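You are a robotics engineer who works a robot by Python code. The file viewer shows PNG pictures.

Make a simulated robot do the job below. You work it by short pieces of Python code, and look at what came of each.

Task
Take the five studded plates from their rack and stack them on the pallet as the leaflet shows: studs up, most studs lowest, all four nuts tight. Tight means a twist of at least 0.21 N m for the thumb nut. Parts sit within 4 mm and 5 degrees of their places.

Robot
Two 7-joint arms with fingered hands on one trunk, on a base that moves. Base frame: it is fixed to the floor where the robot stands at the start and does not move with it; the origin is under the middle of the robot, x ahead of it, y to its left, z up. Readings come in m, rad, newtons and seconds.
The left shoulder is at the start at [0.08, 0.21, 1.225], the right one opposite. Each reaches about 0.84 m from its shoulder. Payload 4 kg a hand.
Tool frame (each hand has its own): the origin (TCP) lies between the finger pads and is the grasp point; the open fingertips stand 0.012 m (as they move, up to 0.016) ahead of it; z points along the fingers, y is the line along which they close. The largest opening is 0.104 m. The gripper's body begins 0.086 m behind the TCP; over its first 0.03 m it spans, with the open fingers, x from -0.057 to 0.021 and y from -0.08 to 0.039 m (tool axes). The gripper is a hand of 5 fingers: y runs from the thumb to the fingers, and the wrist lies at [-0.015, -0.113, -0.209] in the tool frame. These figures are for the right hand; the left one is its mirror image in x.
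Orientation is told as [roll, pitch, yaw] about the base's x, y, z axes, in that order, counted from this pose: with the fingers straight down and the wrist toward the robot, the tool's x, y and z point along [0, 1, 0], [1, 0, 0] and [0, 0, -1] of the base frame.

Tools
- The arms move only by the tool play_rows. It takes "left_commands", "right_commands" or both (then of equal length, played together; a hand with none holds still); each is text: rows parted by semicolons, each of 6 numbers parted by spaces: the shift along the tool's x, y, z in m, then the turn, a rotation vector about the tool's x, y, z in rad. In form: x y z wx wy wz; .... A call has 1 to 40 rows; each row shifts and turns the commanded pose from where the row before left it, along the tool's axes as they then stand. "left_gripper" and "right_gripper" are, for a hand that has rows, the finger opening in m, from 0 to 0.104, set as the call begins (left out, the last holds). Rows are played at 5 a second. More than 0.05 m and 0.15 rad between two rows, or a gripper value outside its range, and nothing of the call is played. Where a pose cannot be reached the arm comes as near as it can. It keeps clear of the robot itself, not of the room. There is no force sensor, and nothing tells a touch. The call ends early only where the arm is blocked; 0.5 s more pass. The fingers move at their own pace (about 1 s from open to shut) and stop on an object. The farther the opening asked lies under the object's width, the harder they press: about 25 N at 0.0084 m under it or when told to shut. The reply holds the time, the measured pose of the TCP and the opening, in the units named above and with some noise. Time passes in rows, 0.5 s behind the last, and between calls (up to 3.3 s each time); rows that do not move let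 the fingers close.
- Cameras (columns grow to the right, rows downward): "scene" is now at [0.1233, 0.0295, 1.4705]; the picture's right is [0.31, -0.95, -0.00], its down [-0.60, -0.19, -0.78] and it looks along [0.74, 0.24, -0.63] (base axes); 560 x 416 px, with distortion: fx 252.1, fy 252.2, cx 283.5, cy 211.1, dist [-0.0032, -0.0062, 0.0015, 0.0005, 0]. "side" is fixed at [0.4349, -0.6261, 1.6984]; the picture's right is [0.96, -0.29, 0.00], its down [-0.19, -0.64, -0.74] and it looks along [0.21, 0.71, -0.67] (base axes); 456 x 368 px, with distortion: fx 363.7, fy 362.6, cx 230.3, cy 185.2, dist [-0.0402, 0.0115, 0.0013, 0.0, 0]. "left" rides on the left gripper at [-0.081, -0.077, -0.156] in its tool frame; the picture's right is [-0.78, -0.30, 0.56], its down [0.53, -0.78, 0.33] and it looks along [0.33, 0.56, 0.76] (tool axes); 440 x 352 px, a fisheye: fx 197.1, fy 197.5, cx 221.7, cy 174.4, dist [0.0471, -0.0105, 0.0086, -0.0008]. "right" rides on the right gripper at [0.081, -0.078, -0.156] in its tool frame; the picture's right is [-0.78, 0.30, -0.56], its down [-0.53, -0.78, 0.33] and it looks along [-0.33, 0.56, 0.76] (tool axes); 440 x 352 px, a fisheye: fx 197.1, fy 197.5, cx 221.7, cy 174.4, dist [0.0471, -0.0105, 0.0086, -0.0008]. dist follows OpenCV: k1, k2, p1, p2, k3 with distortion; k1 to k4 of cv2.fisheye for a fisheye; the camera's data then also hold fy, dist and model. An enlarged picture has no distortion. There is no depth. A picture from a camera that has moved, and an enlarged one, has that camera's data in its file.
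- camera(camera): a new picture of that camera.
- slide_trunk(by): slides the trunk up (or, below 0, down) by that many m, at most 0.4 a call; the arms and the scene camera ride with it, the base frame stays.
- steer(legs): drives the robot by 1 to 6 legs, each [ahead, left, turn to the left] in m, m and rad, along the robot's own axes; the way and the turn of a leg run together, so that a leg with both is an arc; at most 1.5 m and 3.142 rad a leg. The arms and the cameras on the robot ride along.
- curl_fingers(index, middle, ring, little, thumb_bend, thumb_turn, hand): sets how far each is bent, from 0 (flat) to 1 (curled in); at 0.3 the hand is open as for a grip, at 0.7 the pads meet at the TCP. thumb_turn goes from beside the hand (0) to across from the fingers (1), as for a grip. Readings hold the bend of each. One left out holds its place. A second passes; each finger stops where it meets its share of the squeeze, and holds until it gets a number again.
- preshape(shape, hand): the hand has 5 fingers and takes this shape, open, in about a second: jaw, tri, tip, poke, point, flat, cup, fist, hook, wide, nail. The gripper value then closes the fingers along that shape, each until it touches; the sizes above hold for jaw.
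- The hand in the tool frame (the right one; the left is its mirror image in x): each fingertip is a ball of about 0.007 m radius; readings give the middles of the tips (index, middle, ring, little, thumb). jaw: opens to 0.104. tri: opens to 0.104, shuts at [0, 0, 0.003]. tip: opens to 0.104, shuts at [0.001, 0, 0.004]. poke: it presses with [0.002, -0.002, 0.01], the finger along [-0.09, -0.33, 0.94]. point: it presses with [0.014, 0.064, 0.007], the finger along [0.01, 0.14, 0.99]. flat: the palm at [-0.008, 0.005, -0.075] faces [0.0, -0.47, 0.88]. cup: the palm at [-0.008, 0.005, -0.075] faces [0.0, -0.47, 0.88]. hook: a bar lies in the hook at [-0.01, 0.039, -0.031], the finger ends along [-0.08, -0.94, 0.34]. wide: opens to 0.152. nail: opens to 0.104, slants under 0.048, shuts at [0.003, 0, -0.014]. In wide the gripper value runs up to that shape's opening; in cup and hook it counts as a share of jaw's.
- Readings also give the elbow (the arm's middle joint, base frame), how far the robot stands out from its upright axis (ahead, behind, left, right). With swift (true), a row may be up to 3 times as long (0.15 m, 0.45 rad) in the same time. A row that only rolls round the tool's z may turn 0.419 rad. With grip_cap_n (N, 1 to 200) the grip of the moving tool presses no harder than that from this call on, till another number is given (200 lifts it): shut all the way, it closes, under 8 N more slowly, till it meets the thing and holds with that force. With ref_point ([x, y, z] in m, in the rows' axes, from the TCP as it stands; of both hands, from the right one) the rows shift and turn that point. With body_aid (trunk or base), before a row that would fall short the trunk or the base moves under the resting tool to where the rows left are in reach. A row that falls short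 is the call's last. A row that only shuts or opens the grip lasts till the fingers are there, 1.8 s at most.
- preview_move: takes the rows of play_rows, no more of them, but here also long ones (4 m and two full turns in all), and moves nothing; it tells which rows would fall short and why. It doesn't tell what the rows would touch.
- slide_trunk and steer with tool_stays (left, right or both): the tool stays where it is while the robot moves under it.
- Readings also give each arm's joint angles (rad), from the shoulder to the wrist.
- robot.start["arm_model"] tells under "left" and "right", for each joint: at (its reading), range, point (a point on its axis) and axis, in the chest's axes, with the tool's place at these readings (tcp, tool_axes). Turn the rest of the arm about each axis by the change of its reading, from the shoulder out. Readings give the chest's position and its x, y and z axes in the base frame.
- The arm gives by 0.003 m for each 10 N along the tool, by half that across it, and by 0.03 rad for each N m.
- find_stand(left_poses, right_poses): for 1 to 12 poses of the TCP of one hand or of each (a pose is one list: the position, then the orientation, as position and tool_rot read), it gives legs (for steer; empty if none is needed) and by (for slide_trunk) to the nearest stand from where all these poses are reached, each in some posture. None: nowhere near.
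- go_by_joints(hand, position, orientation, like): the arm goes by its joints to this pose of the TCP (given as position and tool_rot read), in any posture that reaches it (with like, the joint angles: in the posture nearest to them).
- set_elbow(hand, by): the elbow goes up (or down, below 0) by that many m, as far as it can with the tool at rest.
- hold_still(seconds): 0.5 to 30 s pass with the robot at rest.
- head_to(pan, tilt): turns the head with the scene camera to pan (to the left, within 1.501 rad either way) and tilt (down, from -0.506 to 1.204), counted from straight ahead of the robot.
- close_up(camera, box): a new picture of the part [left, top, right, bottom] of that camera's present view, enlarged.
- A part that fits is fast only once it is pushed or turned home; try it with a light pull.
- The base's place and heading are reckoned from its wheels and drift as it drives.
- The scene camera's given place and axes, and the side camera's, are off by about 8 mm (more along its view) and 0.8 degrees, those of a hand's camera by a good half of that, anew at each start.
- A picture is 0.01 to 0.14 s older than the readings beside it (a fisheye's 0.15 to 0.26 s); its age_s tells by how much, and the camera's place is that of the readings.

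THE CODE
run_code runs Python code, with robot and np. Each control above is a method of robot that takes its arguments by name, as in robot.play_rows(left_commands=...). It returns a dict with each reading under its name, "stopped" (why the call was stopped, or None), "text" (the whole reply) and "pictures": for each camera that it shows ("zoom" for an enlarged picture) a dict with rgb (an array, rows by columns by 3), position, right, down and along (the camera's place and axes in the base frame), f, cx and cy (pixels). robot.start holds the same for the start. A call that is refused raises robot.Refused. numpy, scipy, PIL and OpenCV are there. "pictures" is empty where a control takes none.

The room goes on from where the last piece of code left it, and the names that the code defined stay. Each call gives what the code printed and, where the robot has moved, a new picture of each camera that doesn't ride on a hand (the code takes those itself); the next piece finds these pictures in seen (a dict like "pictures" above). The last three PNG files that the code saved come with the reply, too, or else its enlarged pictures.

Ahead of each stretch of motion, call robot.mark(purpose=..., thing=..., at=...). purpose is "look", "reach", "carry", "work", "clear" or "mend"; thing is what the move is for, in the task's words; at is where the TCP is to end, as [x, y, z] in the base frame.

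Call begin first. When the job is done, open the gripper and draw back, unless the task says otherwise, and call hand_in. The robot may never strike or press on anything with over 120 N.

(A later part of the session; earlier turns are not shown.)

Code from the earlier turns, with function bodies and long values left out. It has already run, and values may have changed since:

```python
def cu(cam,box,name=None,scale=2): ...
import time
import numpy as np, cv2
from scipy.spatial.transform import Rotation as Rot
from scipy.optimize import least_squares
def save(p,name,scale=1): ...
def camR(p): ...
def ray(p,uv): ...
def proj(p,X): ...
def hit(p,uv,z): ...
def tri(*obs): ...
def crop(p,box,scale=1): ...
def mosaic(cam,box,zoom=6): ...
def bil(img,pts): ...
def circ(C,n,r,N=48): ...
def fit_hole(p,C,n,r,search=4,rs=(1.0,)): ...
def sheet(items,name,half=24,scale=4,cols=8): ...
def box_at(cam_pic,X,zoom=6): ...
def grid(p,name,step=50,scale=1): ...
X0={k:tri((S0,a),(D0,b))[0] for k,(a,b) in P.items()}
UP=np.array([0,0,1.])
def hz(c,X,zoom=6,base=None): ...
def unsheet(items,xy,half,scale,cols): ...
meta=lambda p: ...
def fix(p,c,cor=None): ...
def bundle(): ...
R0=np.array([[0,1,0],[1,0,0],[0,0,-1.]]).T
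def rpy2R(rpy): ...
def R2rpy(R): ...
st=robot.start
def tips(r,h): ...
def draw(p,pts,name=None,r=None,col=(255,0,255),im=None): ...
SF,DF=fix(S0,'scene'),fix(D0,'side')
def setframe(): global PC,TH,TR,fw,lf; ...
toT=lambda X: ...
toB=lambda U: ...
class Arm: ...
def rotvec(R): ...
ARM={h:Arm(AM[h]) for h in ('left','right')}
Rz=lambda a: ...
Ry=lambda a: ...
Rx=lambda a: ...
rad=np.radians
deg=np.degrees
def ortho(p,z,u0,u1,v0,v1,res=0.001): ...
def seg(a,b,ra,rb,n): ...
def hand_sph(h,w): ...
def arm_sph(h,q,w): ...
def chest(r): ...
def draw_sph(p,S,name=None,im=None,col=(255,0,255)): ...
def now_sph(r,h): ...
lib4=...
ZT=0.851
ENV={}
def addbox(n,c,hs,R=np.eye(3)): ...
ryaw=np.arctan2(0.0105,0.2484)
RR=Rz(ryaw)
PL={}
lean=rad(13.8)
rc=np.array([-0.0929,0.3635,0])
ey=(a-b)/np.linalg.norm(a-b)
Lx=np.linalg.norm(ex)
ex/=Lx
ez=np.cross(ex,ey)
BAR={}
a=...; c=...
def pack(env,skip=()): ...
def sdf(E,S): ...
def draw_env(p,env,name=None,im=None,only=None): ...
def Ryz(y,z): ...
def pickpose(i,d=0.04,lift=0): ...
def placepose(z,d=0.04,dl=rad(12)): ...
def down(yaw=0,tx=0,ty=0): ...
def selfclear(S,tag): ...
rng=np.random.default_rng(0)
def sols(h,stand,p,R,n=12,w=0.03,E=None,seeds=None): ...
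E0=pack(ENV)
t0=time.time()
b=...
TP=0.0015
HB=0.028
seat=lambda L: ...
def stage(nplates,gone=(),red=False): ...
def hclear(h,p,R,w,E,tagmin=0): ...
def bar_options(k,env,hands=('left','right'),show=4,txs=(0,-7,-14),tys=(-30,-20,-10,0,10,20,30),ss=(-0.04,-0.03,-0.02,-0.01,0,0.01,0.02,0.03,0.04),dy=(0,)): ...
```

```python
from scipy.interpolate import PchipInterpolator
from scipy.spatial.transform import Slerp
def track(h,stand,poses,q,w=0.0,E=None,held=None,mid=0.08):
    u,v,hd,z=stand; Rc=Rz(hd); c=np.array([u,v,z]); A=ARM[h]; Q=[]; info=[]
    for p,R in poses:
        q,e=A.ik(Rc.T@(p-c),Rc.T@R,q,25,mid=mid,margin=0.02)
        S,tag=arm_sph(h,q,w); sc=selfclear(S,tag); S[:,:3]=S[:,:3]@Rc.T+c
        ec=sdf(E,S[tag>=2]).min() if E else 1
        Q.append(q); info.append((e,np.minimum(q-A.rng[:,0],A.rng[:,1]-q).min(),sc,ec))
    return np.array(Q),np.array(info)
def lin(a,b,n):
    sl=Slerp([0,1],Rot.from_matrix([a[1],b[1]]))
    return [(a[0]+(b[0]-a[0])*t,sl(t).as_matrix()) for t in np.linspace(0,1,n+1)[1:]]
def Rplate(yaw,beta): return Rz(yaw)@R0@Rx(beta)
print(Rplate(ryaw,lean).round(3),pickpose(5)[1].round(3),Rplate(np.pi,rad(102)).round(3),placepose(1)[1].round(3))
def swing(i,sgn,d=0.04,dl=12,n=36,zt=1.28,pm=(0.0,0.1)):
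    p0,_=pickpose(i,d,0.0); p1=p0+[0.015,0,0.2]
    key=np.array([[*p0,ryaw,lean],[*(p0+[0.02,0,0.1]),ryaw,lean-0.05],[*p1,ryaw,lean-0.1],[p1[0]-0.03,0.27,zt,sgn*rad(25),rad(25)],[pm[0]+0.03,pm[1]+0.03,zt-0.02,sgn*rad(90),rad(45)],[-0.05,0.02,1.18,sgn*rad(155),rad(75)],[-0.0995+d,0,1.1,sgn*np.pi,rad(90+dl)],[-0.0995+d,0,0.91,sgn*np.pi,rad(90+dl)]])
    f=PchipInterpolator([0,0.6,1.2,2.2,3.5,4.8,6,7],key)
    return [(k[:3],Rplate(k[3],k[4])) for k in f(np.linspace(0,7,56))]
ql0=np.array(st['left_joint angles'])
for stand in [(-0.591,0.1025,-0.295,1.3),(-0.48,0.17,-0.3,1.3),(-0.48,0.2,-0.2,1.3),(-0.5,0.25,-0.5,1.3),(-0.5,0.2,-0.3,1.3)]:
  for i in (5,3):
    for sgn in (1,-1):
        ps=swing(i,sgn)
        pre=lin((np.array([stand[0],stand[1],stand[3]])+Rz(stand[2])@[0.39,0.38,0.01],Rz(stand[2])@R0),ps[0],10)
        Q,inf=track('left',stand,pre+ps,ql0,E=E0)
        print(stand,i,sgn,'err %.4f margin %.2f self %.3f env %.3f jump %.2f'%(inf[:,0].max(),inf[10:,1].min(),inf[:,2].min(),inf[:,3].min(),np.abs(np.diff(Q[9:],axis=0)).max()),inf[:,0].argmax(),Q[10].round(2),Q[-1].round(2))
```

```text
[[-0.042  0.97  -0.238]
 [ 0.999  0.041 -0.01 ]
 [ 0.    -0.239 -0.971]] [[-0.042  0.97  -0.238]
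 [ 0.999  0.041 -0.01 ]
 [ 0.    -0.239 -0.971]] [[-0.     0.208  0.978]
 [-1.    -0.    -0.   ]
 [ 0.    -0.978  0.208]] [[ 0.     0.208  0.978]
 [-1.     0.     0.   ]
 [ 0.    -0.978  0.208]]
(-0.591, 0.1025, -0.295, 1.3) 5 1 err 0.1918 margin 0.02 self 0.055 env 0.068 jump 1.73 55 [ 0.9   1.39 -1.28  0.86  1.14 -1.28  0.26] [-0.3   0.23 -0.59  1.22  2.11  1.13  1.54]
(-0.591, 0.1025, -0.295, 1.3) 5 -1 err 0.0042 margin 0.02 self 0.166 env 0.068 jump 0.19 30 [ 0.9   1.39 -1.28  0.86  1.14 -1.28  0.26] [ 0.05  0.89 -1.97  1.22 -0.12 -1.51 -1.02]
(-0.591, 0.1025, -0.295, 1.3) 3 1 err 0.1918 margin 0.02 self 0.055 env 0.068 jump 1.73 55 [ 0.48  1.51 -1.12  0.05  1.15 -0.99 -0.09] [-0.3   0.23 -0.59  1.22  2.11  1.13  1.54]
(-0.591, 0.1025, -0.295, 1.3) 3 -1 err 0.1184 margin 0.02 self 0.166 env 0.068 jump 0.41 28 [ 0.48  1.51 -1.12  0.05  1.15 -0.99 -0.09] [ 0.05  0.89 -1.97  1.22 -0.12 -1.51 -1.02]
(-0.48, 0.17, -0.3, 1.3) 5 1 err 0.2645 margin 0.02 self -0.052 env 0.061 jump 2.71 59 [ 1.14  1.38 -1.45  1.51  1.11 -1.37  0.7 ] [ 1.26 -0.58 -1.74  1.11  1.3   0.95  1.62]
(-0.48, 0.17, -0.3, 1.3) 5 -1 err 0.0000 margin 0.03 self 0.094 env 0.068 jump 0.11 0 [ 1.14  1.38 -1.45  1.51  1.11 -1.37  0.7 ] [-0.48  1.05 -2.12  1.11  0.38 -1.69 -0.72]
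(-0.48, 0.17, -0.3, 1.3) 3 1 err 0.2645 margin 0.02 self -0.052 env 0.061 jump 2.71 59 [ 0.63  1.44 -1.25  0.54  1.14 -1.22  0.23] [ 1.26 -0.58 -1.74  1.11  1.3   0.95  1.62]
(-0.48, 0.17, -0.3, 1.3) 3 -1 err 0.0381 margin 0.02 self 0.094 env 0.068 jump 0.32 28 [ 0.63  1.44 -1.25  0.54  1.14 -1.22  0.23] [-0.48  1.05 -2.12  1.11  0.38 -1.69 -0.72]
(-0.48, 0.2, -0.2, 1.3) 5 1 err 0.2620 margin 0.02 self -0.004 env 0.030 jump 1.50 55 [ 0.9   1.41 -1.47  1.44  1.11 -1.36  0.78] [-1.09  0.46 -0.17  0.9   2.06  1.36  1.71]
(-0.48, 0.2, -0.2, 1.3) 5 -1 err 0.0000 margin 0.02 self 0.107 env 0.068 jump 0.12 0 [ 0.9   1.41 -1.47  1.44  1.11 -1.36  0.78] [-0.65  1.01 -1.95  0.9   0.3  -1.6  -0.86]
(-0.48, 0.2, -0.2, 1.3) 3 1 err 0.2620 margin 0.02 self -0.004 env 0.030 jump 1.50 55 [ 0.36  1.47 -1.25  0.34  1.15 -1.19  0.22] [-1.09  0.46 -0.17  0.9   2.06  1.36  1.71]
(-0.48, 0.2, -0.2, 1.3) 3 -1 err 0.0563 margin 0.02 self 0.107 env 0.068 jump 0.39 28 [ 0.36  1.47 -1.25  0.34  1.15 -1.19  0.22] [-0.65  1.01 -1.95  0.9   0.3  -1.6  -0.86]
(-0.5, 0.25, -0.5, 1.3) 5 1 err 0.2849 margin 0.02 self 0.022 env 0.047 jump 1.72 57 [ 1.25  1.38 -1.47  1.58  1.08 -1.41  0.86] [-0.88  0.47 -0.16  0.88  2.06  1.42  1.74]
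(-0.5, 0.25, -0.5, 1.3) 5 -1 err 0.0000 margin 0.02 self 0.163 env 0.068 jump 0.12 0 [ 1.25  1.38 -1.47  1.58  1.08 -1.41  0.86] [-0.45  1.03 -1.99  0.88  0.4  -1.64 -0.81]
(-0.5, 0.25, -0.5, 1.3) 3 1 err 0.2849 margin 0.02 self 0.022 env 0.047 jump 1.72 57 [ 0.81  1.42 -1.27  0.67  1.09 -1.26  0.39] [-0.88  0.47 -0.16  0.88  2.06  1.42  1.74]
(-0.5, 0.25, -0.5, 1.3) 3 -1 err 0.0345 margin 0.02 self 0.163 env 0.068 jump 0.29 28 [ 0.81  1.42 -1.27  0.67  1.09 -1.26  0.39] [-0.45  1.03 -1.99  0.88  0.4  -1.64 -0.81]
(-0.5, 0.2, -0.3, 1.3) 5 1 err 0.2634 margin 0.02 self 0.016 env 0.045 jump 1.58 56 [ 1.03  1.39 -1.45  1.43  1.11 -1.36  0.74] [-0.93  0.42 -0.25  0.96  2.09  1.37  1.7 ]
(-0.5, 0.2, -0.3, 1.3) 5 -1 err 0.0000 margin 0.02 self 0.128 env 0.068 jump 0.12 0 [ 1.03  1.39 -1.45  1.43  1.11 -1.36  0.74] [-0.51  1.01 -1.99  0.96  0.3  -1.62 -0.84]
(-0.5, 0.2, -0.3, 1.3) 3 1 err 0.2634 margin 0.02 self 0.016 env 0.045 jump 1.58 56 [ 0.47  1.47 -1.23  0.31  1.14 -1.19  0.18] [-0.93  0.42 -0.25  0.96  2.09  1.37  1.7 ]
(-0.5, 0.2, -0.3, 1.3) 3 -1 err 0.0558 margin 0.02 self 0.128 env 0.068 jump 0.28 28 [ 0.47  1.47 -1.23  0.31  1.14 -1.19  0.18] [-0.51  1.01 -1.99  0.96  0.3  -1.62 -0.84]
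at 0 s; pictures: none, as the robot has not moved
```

```python
qr0=np.array(st['right_joint angles'])
def barpick(k,s=0,tx=0,ty=0,dz=0.0,lift=0,fl=0):
    c,an=BAR[k]; yaw=(an+np.pi/2+fl*np.pi+np.pi)%(2*np.pi)-np.pi
    return c+s*np.array([np.cos(an),np.sin(an),0])+[0,0,0.004+dz+lift],down(yaw,rad(tx),rad(ty))
for stand in [(-0.48,0.15,-0.25,1.224),(-0.47,0.14,-0.2,1.224),(-0.47,0.12,-0.25,1.224),(-0.46,0.12,-0.15,1.224)]:
    print(stand)
    h0=(np.array([stand[0],stand[1],stand[3]])+Rz(stand[2])@[0.51,-0.41,-0.078],Rz(stand[2])@R0)
    for k,s,ty,side in (('Y1',0.01,10,1),('Y2',-0.01,-10,-1),('Y3',-0.01,0,1),('Y4',-0.01,0,-1),('Y7',-0.01,0,1)):
        a=barpick(k,s,0,ty,lift=0.22); b=barpick(k,s,0,ty); c=(np.array([-0.01,side*0.1243,1.09]),down(np.pi/2,0,rad(ty))); d=(c[0]-[0,0,0.17],c[1])
        ps=lin(h0,a,8)+lin(a,b,6)+lin(b,a,6)+lin(a,c,12)+lin(c,d,5)
        Q,inf=track('right',stand,ps,qr0,0.03,E=pack(stage(1)))
        print('  ',k,'err %.4f margin %.2f self %.3f env %.3f'%(inf[:,0].max(),inf[:,1].min(),inf[:,2].min(),inf[:,3].min()),inf[:,0].argmax(),'elbow min %.2f'%Q[:,3].min(),Q[-1].round(2))
    for i,z in ((5,1.224),(3,1.4)):
        ps=swing(i,-1,zt=1.25,pm=(-0.06,0.08)); s2=stand[:3]+(z,)
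        pre=lin((np.array([stand[0],stand[1],z])+Rz(stand[2])@[0.39,0.38,0.01],Rz(stand[2])@R0),ps[0],10)
        Q,inf=track('left',s2,pre+ps,ql0,E=E0)
        print('   plate',i,'err %.4f margin %.2f self %.3f env %.3f'%(inf[:,0].max(),inf[10:,1].min(),inf[:,2].min(),inf[:,3].min()),inf[:,0].argmax(),inf[10:,1].argmin(),'elbow min %.2f'%Q[:,3].min())
r=robot.camera(camera='scene'); print(r.keys())
```

```text
(-0.48, 0.15, -0.25, 1.224)
   Y1 err 0.0000 margin 0.36 self 0.219 env 0.021 13 elbow min 0.46 [ 0.03  1.15 -1.17  0.95  1.64 -1.4  -0.98]
   Y2 err 0.0000 margin 0.35 self 0.251 env 0.006 31 elbow min 0.60 [ 0.73  1.13 -1.3   1.23  1.68 -1.4  -1.48]
   Y3 err 0.0000 margin 0.27 self 0.255 env 0.028 13 elbow min 0.30 [ 0.13  1.13 -1.25  1.17  1.55 -1.27 -0.94]
   Y4 err 0.0000 margin 0.26 self 0.291 env 0.039 31 elbow min 1.03 [ 0.61  1.21 -1.33  1.05  1.78 -1.5  -1.45]
   Y7 err 0.0000 margin 0.43 self 0.243 env 0.030 13 elbow min 1.17 [ 0.14  1.15 -1.29  1.17  1.59 -1.24 -0.94]
   plate 5 err 0.0004 margin 0.02 self 0.081 env 0.057 40 23 elbow min 0.85
   plate 3 err 0.0178 margin 0.02 self 0.081 env 0.068 28 15 elbow min 0.05
(-0.47, 0.14, -0.2, 1.224)
   Y1 err 0.0000 margin 0.39 self 0.233 env 0.014 31 elbow min 0.64 [ 0.12  1.13 -1.22  1.07  1.64 -1.37 -0.9 ]
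   Y2 err 0.0000 margin 0.38 self 0.262 env 0.002 31 elbow min 0.76 [ 0.84  1.11 -1.34  1.35  1.67 -1.38 -1.43]
   Y3 err 0.0000 margin 0.53 self 0.261 env 0.020 31 elbow min 0.56 [ 0.21  1.12 -1.29  1.26  1.53 -1.24 -0.87]
   Y4 err 0.0000 margin 0.29 self 0.293 env 0.039 31 elbow min 1.16 [ 0.73  1.19 -1.37  1.17  1.78 -1.48 -1.39]
   Y7 err 0.0000 margin 0.28 self 0.228 env 0.023 13 elbow min 1.26 [ 0.22  1.14 -1.33  1.26  1.57 -1.21 -0.87]
   plate 5 err 0.0007 margin 0.02 self 0.066 env 0.057 40 23 elbow min 0.86
   plate 3 err 0.0170 margin 0.02 self 0.066 env 0.068 28 15 elbow min 0.05
(-0.47, 0.12, -0.25, 1.224)
   Y1 err 0.0000 margin 0.39 self 0.214 env 0.015 31 elbow min 0.49 [-0.02  1.14 -1.17  0.98  1.61 -1.37 -0.91]
   Y2 err 0.0000 margin 0.39 self 0.248 env 0.004 31 elbow min 0.66 [ 0.72  1.11 -1.32  1.33  1.65 -1.36 -1.39]
   Y3 err 0.0000 margin 0.50 self 0.249 env 0.021 31 elbow min 0.53 [ 0.08  1.12 -1.25  1.18  1.52 -1.23 -0.87]
   Y4 err 0.0000 margin 0.31 self 0.291 env 0.039 31 elbow min 1.15 [ 0.61  1.19 -1.35  1.15  1.76 -1.46 -1.36]
   Y7 err 0.0000 margin 0.40 self 0.221 env 0.024 13 elbow min 1.18 [ 0.08  1.15 -1.3   1.18  1.56 -1.2  -0.87]
   plate 5 err 0.0036 margin 0.02 self 0.058 env 0.059 41 23 elbow min 0.93
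   plate 3 err 0.0085 margin 0.02 self 0.058 env 0.068 27 16 elbow min 0.05
(-0.46, 0.12, -0.15, 1.224)
   Y1 err 0.0000 margin 0.43 self 0.241 env 0.004 31 elbow min 0.76 [ 0.17  1.12 -1.25  1.16  1.62 -1.33 -0.82]
   Y2 err 0.0000 margin 0.41 self 0.270 env 0.002 31 elbow min 0.90 [ 0.94  1.09 -1.38  1.47  1.65 -1.35 -1.36]
   Y3 err 0.0000 margin 0.53 self 0.247 env 0.014 31 elbow min 0.78 [ 0.26  1.11 -1.33  1.35  1.51 -1.2  -0.78]
   Y4 err 0.0000 margin 0.33 self 0.293 env 0.039 31 elbow min 1.29 [ 0.83  1.17 -1.4   1.31  1.77 -1.44 -1.31]
   Y7 err 0.0000 margin 0.13 self 0.209 env 0.017 13 elbow min 1.35 [ 0.27  1.13 -1.36  1.35  1.53 -1.18 -0.78]
   plate 5 err 0.0016 margin 0.02 self 0.046 env 0.057 40 23 elbow min 0.87
   plate 3 err 0.0159 margin 0.02 self 0.046 env 0.068 28 15 elbow min 0.05
dict_keys(['stopped', 'text', 'taken', 'pictures'])
at 0 s; pictures: none, as the robot has not moved
```

```python
LM={k:toT(v) for k,v in X0.items()}          # landmarks in the pallet frame
def cam_to_T(p):
    q=dict(p); q['position']=toT(p['position'])
    for k in ('right','down','along'): q[k]=np.array(p[k])@TR
    return q
DT=cam_to_T(DF); ST0=cam_to_T(SF); DPOSE={k:DT[k] for k in ('position','right','down','along')}
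PC0,TH0=PC.copy(),TH
cur=st; LOG=[]
def upd(r,what=''):
    global cur
    cur=r; LOG.append((what,{k:v for k,v in r.items() if k!='pictures'}))
    if r['stopped']: print('STOPPED:',r['stopped'])
    return r
def pose(h,r=None):
    r=r or cur; return toT(r[h+'_position']),TR.T@rpy2R(r[h+'_tool_rot'])
def stand_now():
    c,Rc=chest(cur); u=toT(c); return (u[0],u[1],np.arctan2(Rc[1,0],Rc[0,0])-TH,c[2])
def leg_to(u,v,hd):
    x,y,h=cur['robot x, y, heading']; B=toB([u,v,0]); d=Rz(-h)@(B-[x,y,0]); a=hd+TH-h
    # the way runs along the robot's own axes while it turns
    if abs(a)>1e-4: d=Rz(-a/2)@d*(a/2)/np.sin(a/2)
    return [float(d[0]),float(d[1]),float(a)]
def mark(purpose,thing,at): robot.mark(purpose=purpose,thing=thing,at=[float(x) for x in toB(at)])
mark('reach','plate with 5 studs',pickpose(5,0.045)[0])
lg=leg_to(-0.475,0.15,-0.24); print(lg)
r=upd(robot.steer(legs=[lg]),'steer'); print(r['text'])
r=upd(robot.head_to(pan=0.16,tilt=0.82),'head'); print(stand_now())
```

```text
[0.09945536510944349, 0.07555372527331085, 0.059242483095664045]
time_s: 1.9
left_position: [0.4646, 0.4844, 1.2335]
left_tool_rot: [-0.001, 0.003, 0.064]
left_grip_width: 0.1037
left_shape: jaw
left_bend: [0.3, 0.3, 0.3, 0.3, 0.3, 0.97]
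left_fingertips: [[-0.0058, 0.0579, 0.0022], [0.0105, 0.0595, 0.0039], [0.0274, 0.0592, 0.0007], [0.0427, 0.0565, -0.0195], [-0.0005, -0.059, 0.0015]]
left_joint angles: [1.279, 1.504, -0.524, 1.766, 1.41, -2.014, 0.307]
left_elbow: [0.2196, 0.585, 1.1882]
right_position: [0.6327, -0.2995, 1.1454]
right_tool_rot: [0.001, 0.003, 0.062]
right_grip_width: 0.1036
right_shape: jaw
right_bend: [0.3, 0.3, 0.3, 0.3, 0.3, 0.97]
right_fingertips: [[0.0056, 0.0583, 0.003], [-0.0105, 0.0586, 0.0034], [-0.0282, 0.0595, -0.0001], [-0.0422, 0.0568, -0.0189], [0.0002, -0.0591, 0.0019]]
right_joint angles: [1.248, 1.48, -0.976, 1.532, 1.306, -1.524, 0.18]
right_elbow: [0.2841, -0.4106, 1.1871]
trunk travel left (down, up): [-0.6, 0.24]
robot x, y, heading: [0.0926, 0.0758, 0.064]
stands out: [0.589, 0.27, 0.565, 0.559]
chest position: [0.0979, 0.0789, 1.2252]
chest axes: [[0.998, 0.0627, -0.0023], [-0.0627, 0.998, -0.0003], [0.0023, 0.0004, 1.0]]
head pan, tilt: [0.316, 0.675]
(np.float64(-0.47513020634124276), np.float64(0.14913505974300345), np.float64(-0.2326989109282446), np.float64(1.2252))
at 3 s; pictures: scene, side
```

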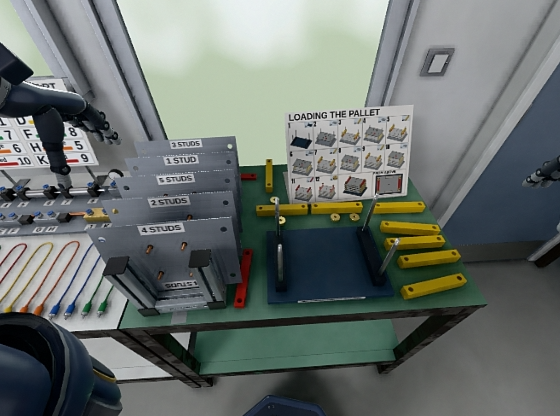

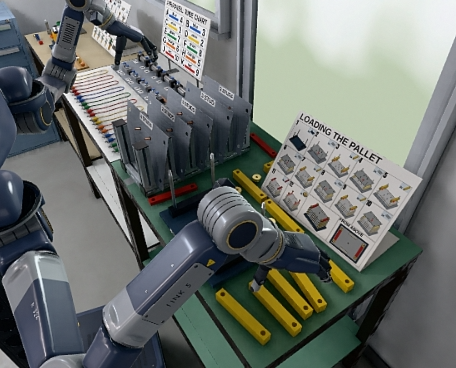

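```python
def Tcam(p,c):
    if c=='side':
        q=dict(p); q.update(DPOSE)
    else: q=cam_to_T(fix(p,c))
    q['raw']=meta(p); q['cam']=c
    return q
def full(c): return Tcam(robot.camera(camera=c)['pictures'][c],c)
def snap(base,X,zoom=6):
    return Tcam(robot.close_up(camera=base['cam'],box=box_at(base,X,zoom))['pictures']['zoom'],base['cam'])
def tiles(base,pts,zoom=6,margin=45):
    """one enlarged picture for each point, reusing pictures that hold it already"""
    Z=[]; out=[]
    for X in pts:
        for z in Z:
            u=proj(z,X); H,W=z['rgb'].shape[:2]
            if margin<u[0]<W-margin and margin<u[1]<H-margin: out.append(z); break
        else:
            z=snap(base,X,zoom); Z.append(z); out.append(z)
    return out
def holegeo(k):
    if k[0] in 'YR': return UP,0.006
    if k[0]=='N': return UP,0.0043
    if k[0]=='p': return PL[int(k[1])][1][:,2],0.0065
    if k[0]=='r': return UP,0.003
def observe(base,keys,search=12,name='a.png',pts=None):
    pts=pts or LM; Z=tiles(base,[pts[k] for k in keys]); obs=[]; items=[]
    for k,z in zip(keys,Z):
        n,r_=holegeo(k); c,sc,s=fit_hole(z,pts[k],n,r_,search)
        obs.append((k,z,c)); items.append((z,c,'%s %.0f'%(k,sc),[proj(z,circ(pts[k],n,r_,16))-proj(z,pts[k])+c,[proj(z,pts[k])]]))
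    if name: sheet(items,name,half=32,scale=3,cols=8)
    return obs
def pnp(obs,pts=None,show=True):
    pts=pts or LM
    def mv(z,d):
        q=meta(z); q['position']=z['position']+d[:3]; R=Rot.from_rotvec(d[3:]).as_matrix()
        for k in('right','down','along'): q[k]=R@z[k]
        return q
    f=lambda d:np.concatenate([proj(mv(z,d),pts[k])-c for k,z,c in obs])
    s=least_squares(f,np.zeros(6),loss='soft_l1',f_scale=0.5,x_scale=0.001)
    if show: print('camera shift mm',(s.x[:3]*1000).round(1),'turn deg',deg(s.x[3:]).round(3),'res',np.abs(s.fun).reshape(-1,2).max(1).round(1))
    return s.x
b=full('scene')
obsA=observe(b,['Y0a','Y0b','Y1a','Y1b','Y2a','Y2b','Y3a','Y3b','Y4a','Y4b','Y5a','Y5b','Y6a','Y6b','Y7a','Y7b','R1a','R1b','R2b','p4TR','p4BR','p2TR','p5TR','p1TR','p3TR','p4TL','p5TL','rNL','rFL','rNR','rFR'],search=22)
d=pnp(obsA)
```

```text
camera shift mm [ 0.7 -0.1 -0.6] turn deg [ 0.    -0.005  0.023] res [ 0.3  0.5  0.2  0.3  0.1  0.3  0.1  0.2  0.3  0.3  0.3  0.1  0.5  0.2
  0.2  0.6  0.1  0.3  0.2  0.2  0.8  0.3  0.   0.4  0.6  0.6  1.3  0.7
  0.7  2.4 13.3]
at 3 s; pictures: a.png
```

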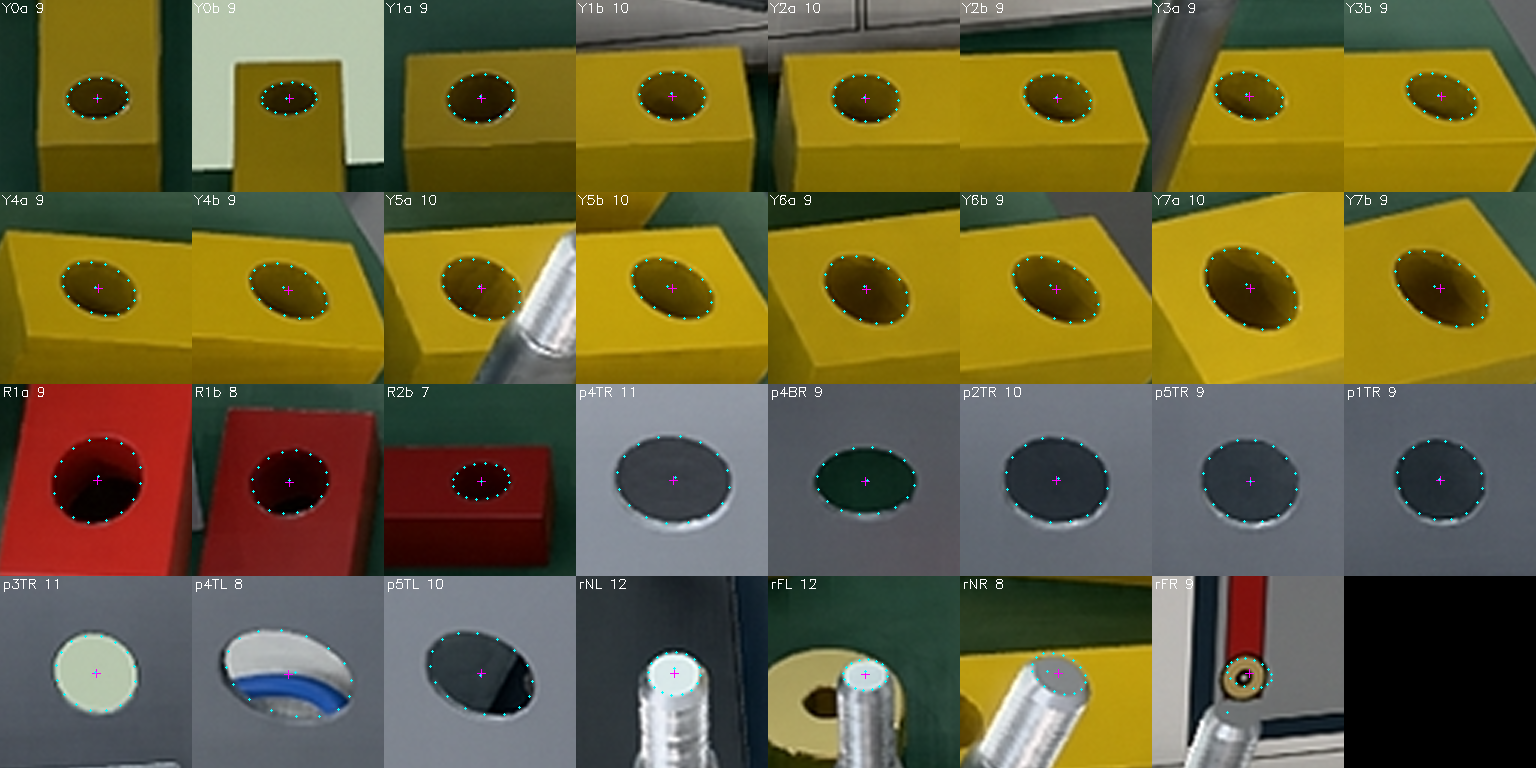

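```python
lib5=r'''
def rows_from(start,poses):
    p,R=start; out=[]
    for p2,R2 in poses:
        out.append(np.r_[R.T@(p2-p),rotvec(R.T@R2)]); p,R=p2,R2
    return np.array(out)
fmt=lambda rows:'; '.join(' '.join('%.5f'%x for x in r) for r in rows)
def dense(keys,n=400):
    """smooth curve through key poses (position, matrix), without overshoot"""
    P=np.array([k[0] for k in keys]); Qs=[Rot.from_matrix(k[1]).as_quat() for k in keys]
    for i in range(1,len(Qs)):
        if Qs[i]@Qs[i-1]<0: Qs[i]=-Qs[i]
    d=[max(np.linalg.norm(P[i+1]-P[i]),np.linalg.norm(rotvec(keys[i][1].T@keys[i+1][1]))/3,1e-4) for i in range(len(P)-1)]
    s=np.r_[0,np.cumsum(d)]; t=np.linspace(0,s[-1],n)
    Y=PchipInterpolator(s,np.c_[P,np.array(Qs)])(t)
    return Y[:,:3],Rot.from_quat(Y[:,3:]),t,s
def traj(keys,v=0.04,w=0.12,acc=3,n=None,vs=None):
    """rows at most v m and w rad long, easing in and out over acc rows; vs: a speed for each stretch between keys"""
    P,Rs,t,s=dense(keys)
    dp=np.linalg.norm(np.diff(P,axis=0),axis=1); dr=(Rs[:-1].inv()*Rs[1:]).magnitude()
    vv=np.full(len(dp),float(v)) if vs is None else np.array(vs,float)[np.clip(np.searchsorted(s,(t[1:]+t[:-1])/2)-1,0,len(vs)-1)]
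    ds=np.maximum(np.maximum(dp,dr*v/w),1e-9); lim=np.minimum(v,vv*ds/np.maximum(dp,1e-9))
    a=v/max(acc,1e-3); sp=np.r_[0,np.minimum(lim[1:],lim[:-1]),0]
    for i in range(1,len(sp)): sp[i]=min(sp[i],np.sqrt(sp[i-1]**2+2*a*ds[i-1]))
    for i in range(len(sp)-2,-1,-1): sp[i]=min(sp[i],np.sqrt(sp[i+1]**2+2*a*ds[i]))
    T=np.r_[0,np.cumsum(2*ds/(sp[1:]+sp[:-1]))]
    N=max(int(np.ceil(T[-1])),1,n or 0); ti=np.interp(np.linspace(0,T[-1],N+1)[1:],T,np.arange(len(T)))
    sl=Slerp(np.arange(len(T)),Rs); idx=np.arange(len(T))
    return [(np.array([np.interp(x,idx,P[:,j]) for j in range(3)]),sl(min(x,len(T)-1)).as_matrix()) for x in ti]
CMD={}
def start_of(h): return CMD.get(h) or pose(h)
def play(left=None,right=None,lg=None,rg=None,what='',quiet=False,**kw):
    tr={h:list(t) for h,t in (('left',left),('right',right)) if t is not None}
    N=max(len(t) for t in tr.values()); st0={h:start_of(h) for h in tr}
    for h in tr: tr[h]+=[tr[h][-1]]*(N-len(tr[h]))
    rows={h:rows_from(st0[h],tr[h]) for h in tr}
    nc=int(np.ceil(N/40)); cuts=np.round(np.linspace(0,N,nc+1)).astype(int)
    for a,b in zip(cuts[:-1],cuts[1:]):
        args={h+'_commands':fmt(rows[h][a:b]) for h in tr}
        if a==0:
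            if lg is not None: args['left_gripper']=float(lg)
            if rg is not None: args['right_gripper']=float(rg)
        r=upd(robot.play_rows(**args,**kw),what); bad=bool(r['stopped'])
        for h in tr:
            CMD[h]=tr[h][b-1]; p,R=pose(h); e=p-CMD[h][0]; er=rotvec(R@CMD[h][1].T)
            if not quiet: print(what,h,'t %.1f'%r['time_s'],'at',p.round(4),'off mm',(e*1000).round(1),'deg',deg(er).round(2),'grip',r[h+'_grip_width'])
            if np.linalg.norm(e)>0.008 or np.linalg.norm(er)>0.06: bad=True
        if bad:
            for h in tr: CMD.pop(h,None)
            print(r['text'][:1500]); raise RuntimeError('move fell short')
    return r
def preview(h,poses,start=None,step=1):
    ps=poses[step-1::step]
    if ps[-1] is not poses[-1]: ps=ps+[poses[-1]]
    r=robot.preview_move(**{h+'_commands':fmt(rows_from(start or start_of(h),ps))}); return r
def sight(h,q,stand,w,cam,pts):
    S,tag=arm_sph(h,q,w); S[:,:3]=S[:,:3]@Rz(stand[2]).T+[stand[0],stand[1],stand[3]]; out=[]
    for X in pts:
        d=X-cam; L=np.linalg.norm(d); d/=L; t=np.clip((S[:,:3]-cam)@d,0,L); out.append((np.linalg.norm(S[:,:3]-cam-t[:,None]*d,axis=1)-S[:,3]).min())
    return np.array(out)
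def qnow(h): return np.array(cur[h+'_joint angles'])
def check(h,poses,env,w=0.03,skip=(),tagmin=0,held=None,q=None,stand=None,verbose=True):
    stand=stand or stand_now(); E=pack(env,skip); Q,inf=track(h,stand,poses,qnow(h) if q is None else q,w)
    best={}
    for i,(qq,(p,R)) in enumerate(zip(Q,poses)):
        S,tag=arm_sph(h,qq,w); S[:,:3]=S[:,:3]@Rz(stand[2]).T+[stand[0],stand[1],stand[3]]
        Hs,_=hand_sph(h,w); S[:len(Hs),:3]=Hs[:,:3]@R.T+p
        if held is not None: S=np.vstack([S,np.c_[held[:,:3]@R.T+p,held[:,3]]]); tag=np.r_[tag,[9]*len(held)]
        d=sdf(E,S)
        for tg in set(tag):
            if tg<tagmin: continue
            m=d[tag==tg].min(0); j=m.argmin()
            if tg not in best or m[j]<best[tg][0]: best[tg]=(round(float(m[j]),3),E[0][j],i)
    if verbose: print(h,len(poses),'rows; ik err %.4f at %d; joint margin %.2f at %d; self %.3f;'%(inf[:,0].max(),inf[:,0].argmax(),inf[:,1].min(),inf[:,1].argmin(),inf[:,2].min()),{int(k):v for k,v in sorted(best.items())})
    return Q,best
'''
open('/workdir/lib4.py','w').write(lib5); exec(lib5)
D=0.045
def plate_sph(d=D):
    g=np.array([[x,0,z,0.002] for x in np.linspace(-0.144,0.144,17) for z in np.linspace(-d,0.199-d,11)]); return g
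def swing_keys(i,d=D,dl=12,zs=1.25):
    p0,R=pickpose(i,d); up=PL[i][1][:,0]
    p1=p0+up*0.06; p2=p0+[0.028,0,0.175]
    return [(p1,R),(p2,Rplate(ryaw,lean-0.05)),(np.array([p2[0]-0.005,p2[1]-0.05,zs-0.005]),Rplate(rad(-6),rad(18))),(np.array([0.06,0.2,zs]),Rplate(rad(-35),rad(33))),(np.array([0.0,0.12,zs-0.015]),Rplate(rad(-90),rad(52))),(np.array([-0.04,0.04,1.19]),Rplate(rad(-145),rad(78))),(np.array([-0.0995+d,0,1.12]),Rplate(-np.pi,rad(90+dl)))]
pk=pickpose(5,D); pre=pickpose(5,D,0.085)
t1=traj([pose('left'),pre,pk],vs=[0.04,0.02])
t2=traj([pk]+swing_keys(5))
t3=traj([t2[-1],placepose(0.92,D)])
Q,_=check('left',t1,ENV,0.04)
Q,_=check('left',t2[3:]+t3,ENV,0.0,skip=('plate5','studs5','rod'),held=plate_sph(),q=Q[-1])
print(len(t1),len(t2),len(t3)); print(Q[::4].round(2))
r=preview('left',t1+t2+t3,step=2); print(r['text']); print({k:v for k,v in r.items() if k not in('text','pictures')})
rp=(np.array([-0.1,-0.38,0.98]),down(0))
Qr,_=check('right',traj([pose('right'),rp]),ENV)
RODS=[LM[k] for k in('rNL','rFL','rNR','rFR')]
print(sight('right',Qr[-1],stand_now(),0.03,DPOSE['position'],RODS+[x-[0,0,0.14] for x in RODS]).round(3))
Q,_=check('left',t1+t2+[placepose(1.06,D)],ENV,verbose=False)
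for cam in (DPOSE['position'],b['position']): print(sight('left',Q[-1],stand_now(),0.0,cam,RODS).round(3))
```

```text
left 13 rows; ik err 0.0000 at 0; joint margin 0.13 at 0; self 0.282; {0: (0.004, 'studs5', 12), 1: (0.02, 'plate5', 11), 2: (0.068, 'plate5', 12), 3: (0.121, 'plate2', 12), 4: (0.109, 'plate4', 12), 5: (0.134, 'plate4', 12)}
left 44 rows; ik err 0.0143 at 18; joint margin 0.02 at 9; self 0.080; {0: (0.012, 'pallet', 43), 1: (-0.001, 'pallet', 43), 2: (0.075, 'table', 43), 3: (0.129, 'table', 43), 4: (0.077, 'plate4', 43), 5: (0.067, 'plate4', 43), 9: (0.005, 'post3-1', 0)}
13 38 9
[[ 0.99  1.72 -1.25  1.29  1.4  -1.57  0.57]
 [ 0.71  1.95 -1.18  0.9   1.52 -1.81  0.34]
 [ 0.46  2.   -1.25  0.9   1.72 -1.98  0.22]
 [ 0.23  2.14 -1.65  0.8   2.04 -1.99 -0.12]
 [ 0.07  2.14 -1.76  0.86  2.04 -1.99 -0.42]
 [-0.13  2.14 -1.86  0.94  1.95 -1.99 -0.69]
 [-0.29  2.14 -1.9   1.1   1.78 -1.99 -0.87]
 [-0.33  2.03 -1.84  1.41  1.44 -1.94 -0.91]
 [-0.37  1.91 -1.97  1.69  1.06 -1.87 -0.87]
 [-0.39  1.82 -2.03  1.72  0.92 -1.87 -0.83]
 [-0.45  1.47 -2.19  1.53  0.69 -1.8  -0.69]]
left hand would fall short: row 12, 13, 14, 15, 16, 17, 18, 19, 20, 21, 22, 23, 24, 25, 26 (row 12: the arm would meet the robot's body; short by 0.046 m and 0.157 rad; another posture of the arm reaches the last pose; with body_aid the robot looks for a place from which the rows are in reach)
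left fingertips at the last pose, as now bent (base frame): [[0.554, 0.068, 0.865], [0.56, 0.052, 0.864], [0.561, 0.035, 0.863], [0.547, 0.015, 0.862], [0.531, 0.055, 0.979]]
{'stopped': None, 'left hand would fall short': "row 12, 13, 14, 15, 16, 17, 18, 19, 20, 21, 22, 23, 24, 25, 26 (row 12: the arm would meet the robot's body; short by 0.046 m and 0.157 rad; another posture of the arm reaches the last pose; with body_aid the robot looks for a place from which the rows are in reach)", 'left fingertips at the last pose, as now bent (base frame)': [[0.554, 0.068, 0.865], [0.56, 0.052, 0.864], [0.561, 0.035, 0.863], [0.547, 0.015, 0.862], [0.531, 0.055, 0.979]]}
right 8 rows; ik err 0.0000 at 7; joint margin 0.45 at 7; self 0.289; {0: (0.093, 'Y7', 7), 1: (0.129, 'Y7', 7), 2: (0.211, 'Y7', 7), 3: (0.203, 'rodNR', 7), 4: (0.275, 'rodNR', 7), 5: (0.347, 'rodNR', 0)}
[0.178 0.187 0.067 0.122 0.119 0.134 0.006 0.07 ]
[0.043 0.087 0.074 0.149]
[-0.012 -0.03   0.036  0.049]
at 3 s; pictures: scene, side
```

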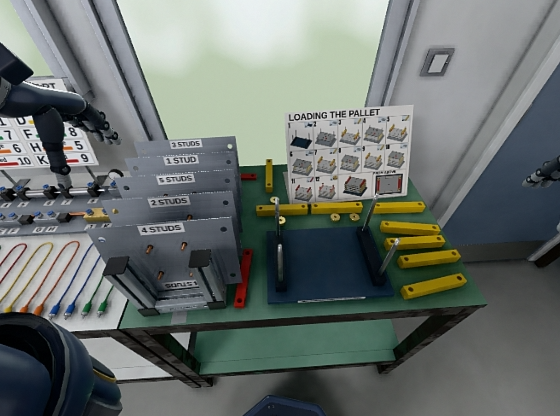

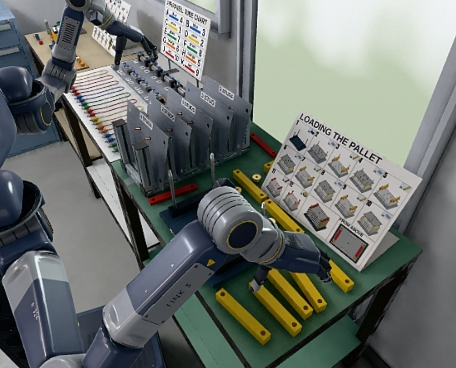

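```python
def swing_keys(i,d=D,dl=12,zs=1.245):
    p0,R=pickpose(i,d); up=PL[i][1][:,0]
    p1=p0+up*0.05; p2=p0+[0.02,0,0.18]
    return [(p1,R),(p2,Rplate(ryaw,rad(8))),(np.array([p2[0]-0.005,p2[1]-0.05,zs]),Rplate(rad(-4),rad(8))),(np.array([0.07,0.18,zs]),Rplate(rad(-35),rad(12))),(np.array([0.0,0.09,zs-0.015]),Rplate(rad(-90),rad(30))),(np.array([-0.04,0.03,1.19]),Rplate(rad(-142),rad(66))),(np.array([-0.0995+d,0,1.12]),Rplate(-np.pi,rad(90+dl)))]
t2=traj([pk]+swing_keys(5)); t3=traj([t2[-1],placepose(1.06,D),placepose(0.925,D)])
s0=stand_now()
for z in (1.225,1.28,1.33,1.38,1.42):
    s=s0[:3]+(z,); t1=traj([(pose('left')[0]+[0,0,z-s0[3]],pose('left')[1]),pre,pk],vs=[0.04,0.02])
    Q,_=check('left',t1,ENV,0.04,stand=s,verbose=False); print(z)
    Q,_=check('left',t2[3:]+t3,ENV,0.0,skip=('plate5','studs5','rod'),held=plate_sph(),q=Q[-1],stand=s,tagmin=4)
    k=len(t2)-3+2; print(Q[k].round(2),sight('left',Q[k],s,0.0,b['position']+[0,0,z-s0[3]],RODS).round(3),Q[:,5].min().round(2),Q[:,1].max().round(2))
```

```text
1.225
left 44 rows; ik err 0.0000 at 22; joint margin 0.02 at 20; self 0.080; {4: (0.081, 'plate4', 43), 5: (0.071, 'plate4', 43), 9: (0.007, 'post3-1', 0)}
[-0.41  1.73 -2.09  1.68  0.87 -1.85 -0.77] [-0.013 -0.029  0.036  0.049] -1.99 2.06
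1.28
left 44 rows; ik err 0.0000 at 22; joint margin 0.08 at 23; self 0.080; {4: (0.088, 'plate4', 43), 5: (0.078, 'plate4', 43), 9: (0.007, 'post3-1', 0)}
[-0.44  1.59 -2.16  1.61  0.77 -1.82 -0.71] [-0.013 -0.043  0.042  0.057] -1.92 1.94
1.33
left 44 rows; ik err 0.0000 at 22; joint margin 0.17 at 24; self 0.080; {4: (0.098, 'post0-1', 43), 5: (0.088, 'post0-1', 43), 9: (0.007, 'post3-1', 0)}
[-0.45  1.44 -2.19  1.51  0.66 -1.8  -0.69] [-0.019 -0.041  0.05   0.07 ] -1.84 1.85
1.38
left 44 rows; ik err 0.0000 at 36; joint margin 0.20 at 36; self 0.080; {4: (0.113, 'post0-1', 43), 5: (0.103, 'post0-1', 43), 9: (0.007, 'post3-1', 0)}
[-0.45  1.27 -2.18  1.38  0.53 -1.77 -0.7 ] [-0.031 -0.026  0.062  0.085] -1.81 1.75
1.42
left 44 rows; ik err 0.0000 at 36; joint margin 0.22 at 36; self 0.080; {4: (0.142, 'post0-1', 43), 5: (0.133, 'post0-1', 43), 9: (0.007, 'post3-1', 0)}
[-0.45  1.13 -2.14  1.26  0.4  -1.74 -0.73] [-0.042 -0.016  0.069  0.102] -1.79 1.67
at 3 s; pictures: none, as the robot has not moved
```

```python
t1=traj([pose('left'),pre,pk],vs=[0.04,0.02])
print(len(t1),len(t2),len(t3))
print(preview('left',t1+t2+t3,step=2)['text'])
# the same path as seen from a trunk 0.07 higher
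lower=lambda ps,dz:[(p-[0,0,dz],R) for p,R in ps]
print(preview('left',t1[:2]+lower(t1[2:]+t2+t3,0.07),step=2)['text'])
```

```text
13 39 8
left hand would fall short: row 19, 20, 21, 22, 23 (row 19: the arm would meet the robot's body; short by 0.006 m and 0.07 rad; another posture of the arm reaches the last pose; with body_aid the robot looks for a place from which the rows are in reach)
left fingertips at the last pose, as now bent (base frame): [[0.554, 0.068, 0.869], [0.56, 0.052, 0.869], [0.562, 0.035, 0.867], [0.548, 0.015, 0.866], [0.532, 0.055, 0.984]]
every row is in reach
left fingertips at the last pose, as now bent (base frame): [[0.554, 0.068, 0.799], [0.56, 0.052, 0.799], [0.562, 0.035, 0.797], [0.548, 0.015, 0.796], [0.532, 0.055, 0.914]]
at 3 s; pictures: scene, side
```

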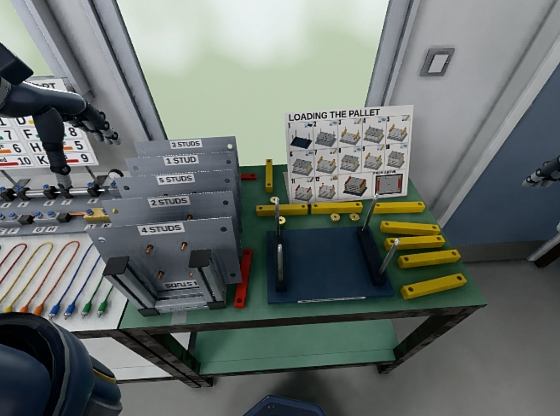

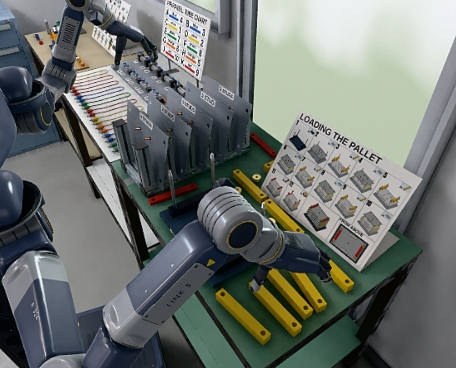

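```python
def pickpose(i,d=0.045,lift=0):
    c,Rp=PL[i]; R=Ryz(-Rp[:,2],-Rp[:,0]); return c+Rp[:,0]*(0.0995-d+lift)-R[:,0]*0.003,R
def trunk(by,**kw):
    r=upd(robot.slide_trunk(by=float(by),**kw),'trunk'); CMD.clear(); print('trunk',np.round(stand_now(),4)); return r
pk=pickpose(5,D); pre=pickpose(5,D,0.085)
mark('reach','plate with 5 studs',pk[0])
trunk(0.085)
t1=traj([pose('left'),pre,pk],vs=[0.04,0.02]); tr_=traj([pose('right'),rp],n=len(t1))
check('left',t1,ENV,0.04); check('right',tr_,ENV,0.036)
r=play(left=t1,right=tr_,lg=0.04,rg=0.036,what='reach p5')
print(r['text'])
def view(cam,X,zoom=3,name=None,scale=2):
    z=snap(full(cam),X,zoom)
    if name: save(z,name,scale)
    return z
def tipsT(h,r=None):
    r=r or cur; p,R=pose(h,r); return p+np.array(r[h+'_fingertips'])@R.T
za=view('scene',pk[0]+[0,0,0.04],4); zb=view('side',pk[0]+[0,0,0.04],4)
draw(crop(za,[0,0,560,414],2),tipsT('left'),'a.png',0.007); draw(crop(zb,[0,0,456,373],2),tipsT('left'),'b.png',0.007)
```

```text
trunk [-0.4761  0.1487 -0.2327  1.3131]
left 14 rows; ik err 0.0000 at 0; joint margin 0.14 at 0; self 0.283; {0: (0.004, 'studs5', 13), 1: (0.02, 'plate5', 13), 2: (0.068, 'plate5', 13), 3: (0.121, 'plate2', 13), 4: (0.128, 'plate4', 13), 5: (0.161, 'plate4', 13)}
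right 14 rows; ik err 0.0000 at 12; joint margin 0.43 at 11; self 0.252; {0: (0.093, 'Y7', 13), 1: (0.129, 'Y7', 13), 2: (0.211, 'Y7', 13), 3: (0.203, 'rodNR', 13), 4: (0.275, 'rodNR', 13), 5: (0.37, 'rodNR', 13)}
reach p5 left t 8.6 at [0.1236 0.3697 1.0432] off mm [1.2 0.7 1.9] deg [ 0.   -0.05 -0.37] grip 0.0399
reach p5 right t 8.6 at [-0.1016 -0.3779  0.983 ] off mm [-1.6  2.1  3. ] deg [-0.11  0.11 -0.3 ] grip 0.0365
time_s: 8.6
left_position: [0.6063, 0.4636, 1.0432]
left_tool_rot: [0.0, 0.24, 0.331]
left_grip_width: 0.0399
left_shape: jaw
left_bend: [0.55, 0.54, 0.54, 0.54, 0.55, 1.0]
left_fingertips: [[-0.0069, 0.0267, 0.0048], [0.0111, 0.0279, 0.0039], [0.0267, 0.028, 0.0004], [0.0428, 0.0299, -0.0125], [-0.0005, -0.0292, 0.0032]]
left_joint angles: [1.073, 1.267, -1.354, 1.48, 1.012, -1.414, 0.611]
left_elbow: [0.2645, 0.5567, 1.2182]
right_position: [0.6083, -0.3172, 0.983]
right_tool_rot: [-0.002, 0.002, 0.29]
right_grip_width: 0.0365
right_shape: jaw
right_bend: [0.56, 0.56, 0.56, 0.56, 0.55, 1.0]
right_fingertips: [[0.0057, 0.0251, 0.0036], [-0.0109, 0.0253, 0.0039], [-0.0266, 0.0261, -0.0005], [-0.0434, 0.0272, -0.0113], [-0.0001, -0.0261, 0.0031]]
right_joint angles: [1.463, 0.937, -1.297, 1.504, 1.129, -1.14, -0.37]
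right_elbow: [0.2103, -0.3648, 1.1294]
left joints allow a turn about the tool's z of: [1.92, -2.094]
right joints allow a turn about the tool's z of: [3.316, -2.443]
trunk travel left (down, up): [-0.685, 0.155]
robot x, y, heading: [0.0925, 0.0757, 0.064]
stands out: [0.601, 0.27, 0.54, 0.516]
chest position: [0.0964, 0.0766, 1.3094]
chest axes: [[0.998, 0.0625, -0.0022], [-0.0625, 0.998, 0.0001], [0.0022, 0.0, 1.0]]
head pan, tilt: [0.159, 0.819]
at 9 s; pictures: scene, side, a.png, b.png
```

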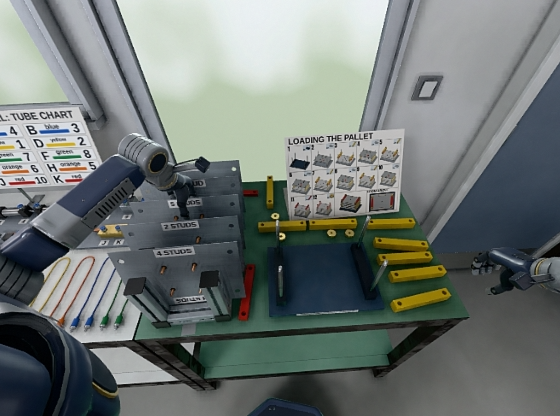

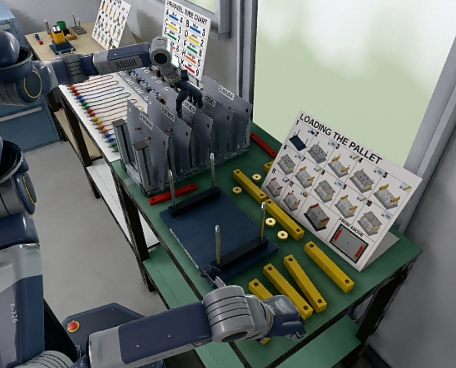

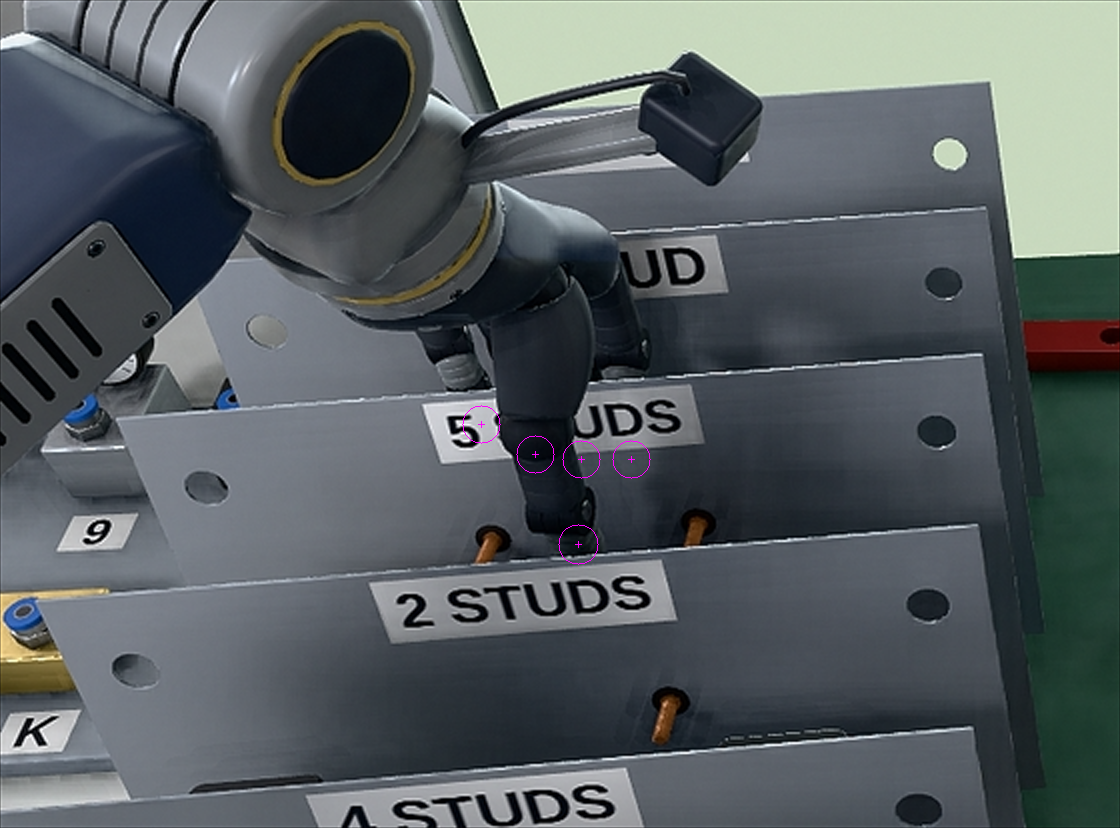

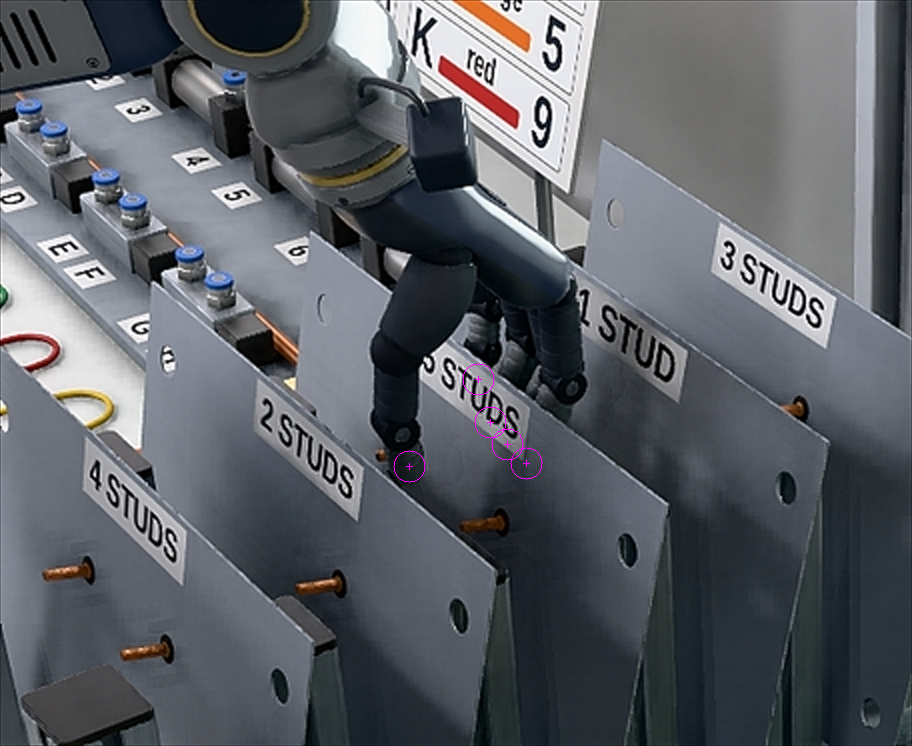

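```python
def sync(*hs):
    for h in hs or ('left','right'): CMD[h]=pose(h)
def grip(h,w,n=1,what='grip',**kw):
    r=play(**{h:[start_of(h)]*n,('lg' if h=='left' else 'rg'):w},what=what,**kw); print(r[h+'_bend'],r[h+'_fingertips']); return r
sync()
r=grip('left',0.0)
print(r['left_joint angles'])
zb=view('side',pk[0]+[0,0,0.04],6,'a.png'); zl=full('left'); save(zl,'b.png',2)
```

```text
grip left t 11.1 at [0.1241 0.3698 1.0436] off mm [0.5 0.2 0.4] deg [-0.    0.11  0.  ] grip 0.0
[0.7, 0.7, 0.7, 0.71, 0.72, 1.0] [[-0.0062, 0.006, 0.0042], [0.011, 0.007, 0.0029], [0.0266, 0.0072, -0.0015], [0.0433, 0.005, -0.0123], [-0.0002, -0.0041, 0.002]]
[1.072, 1.267, -1.354, 1.477, 1.012, -1.414, 0.611]
at 11 s; pictures: scene, side, a.png, b.png
```

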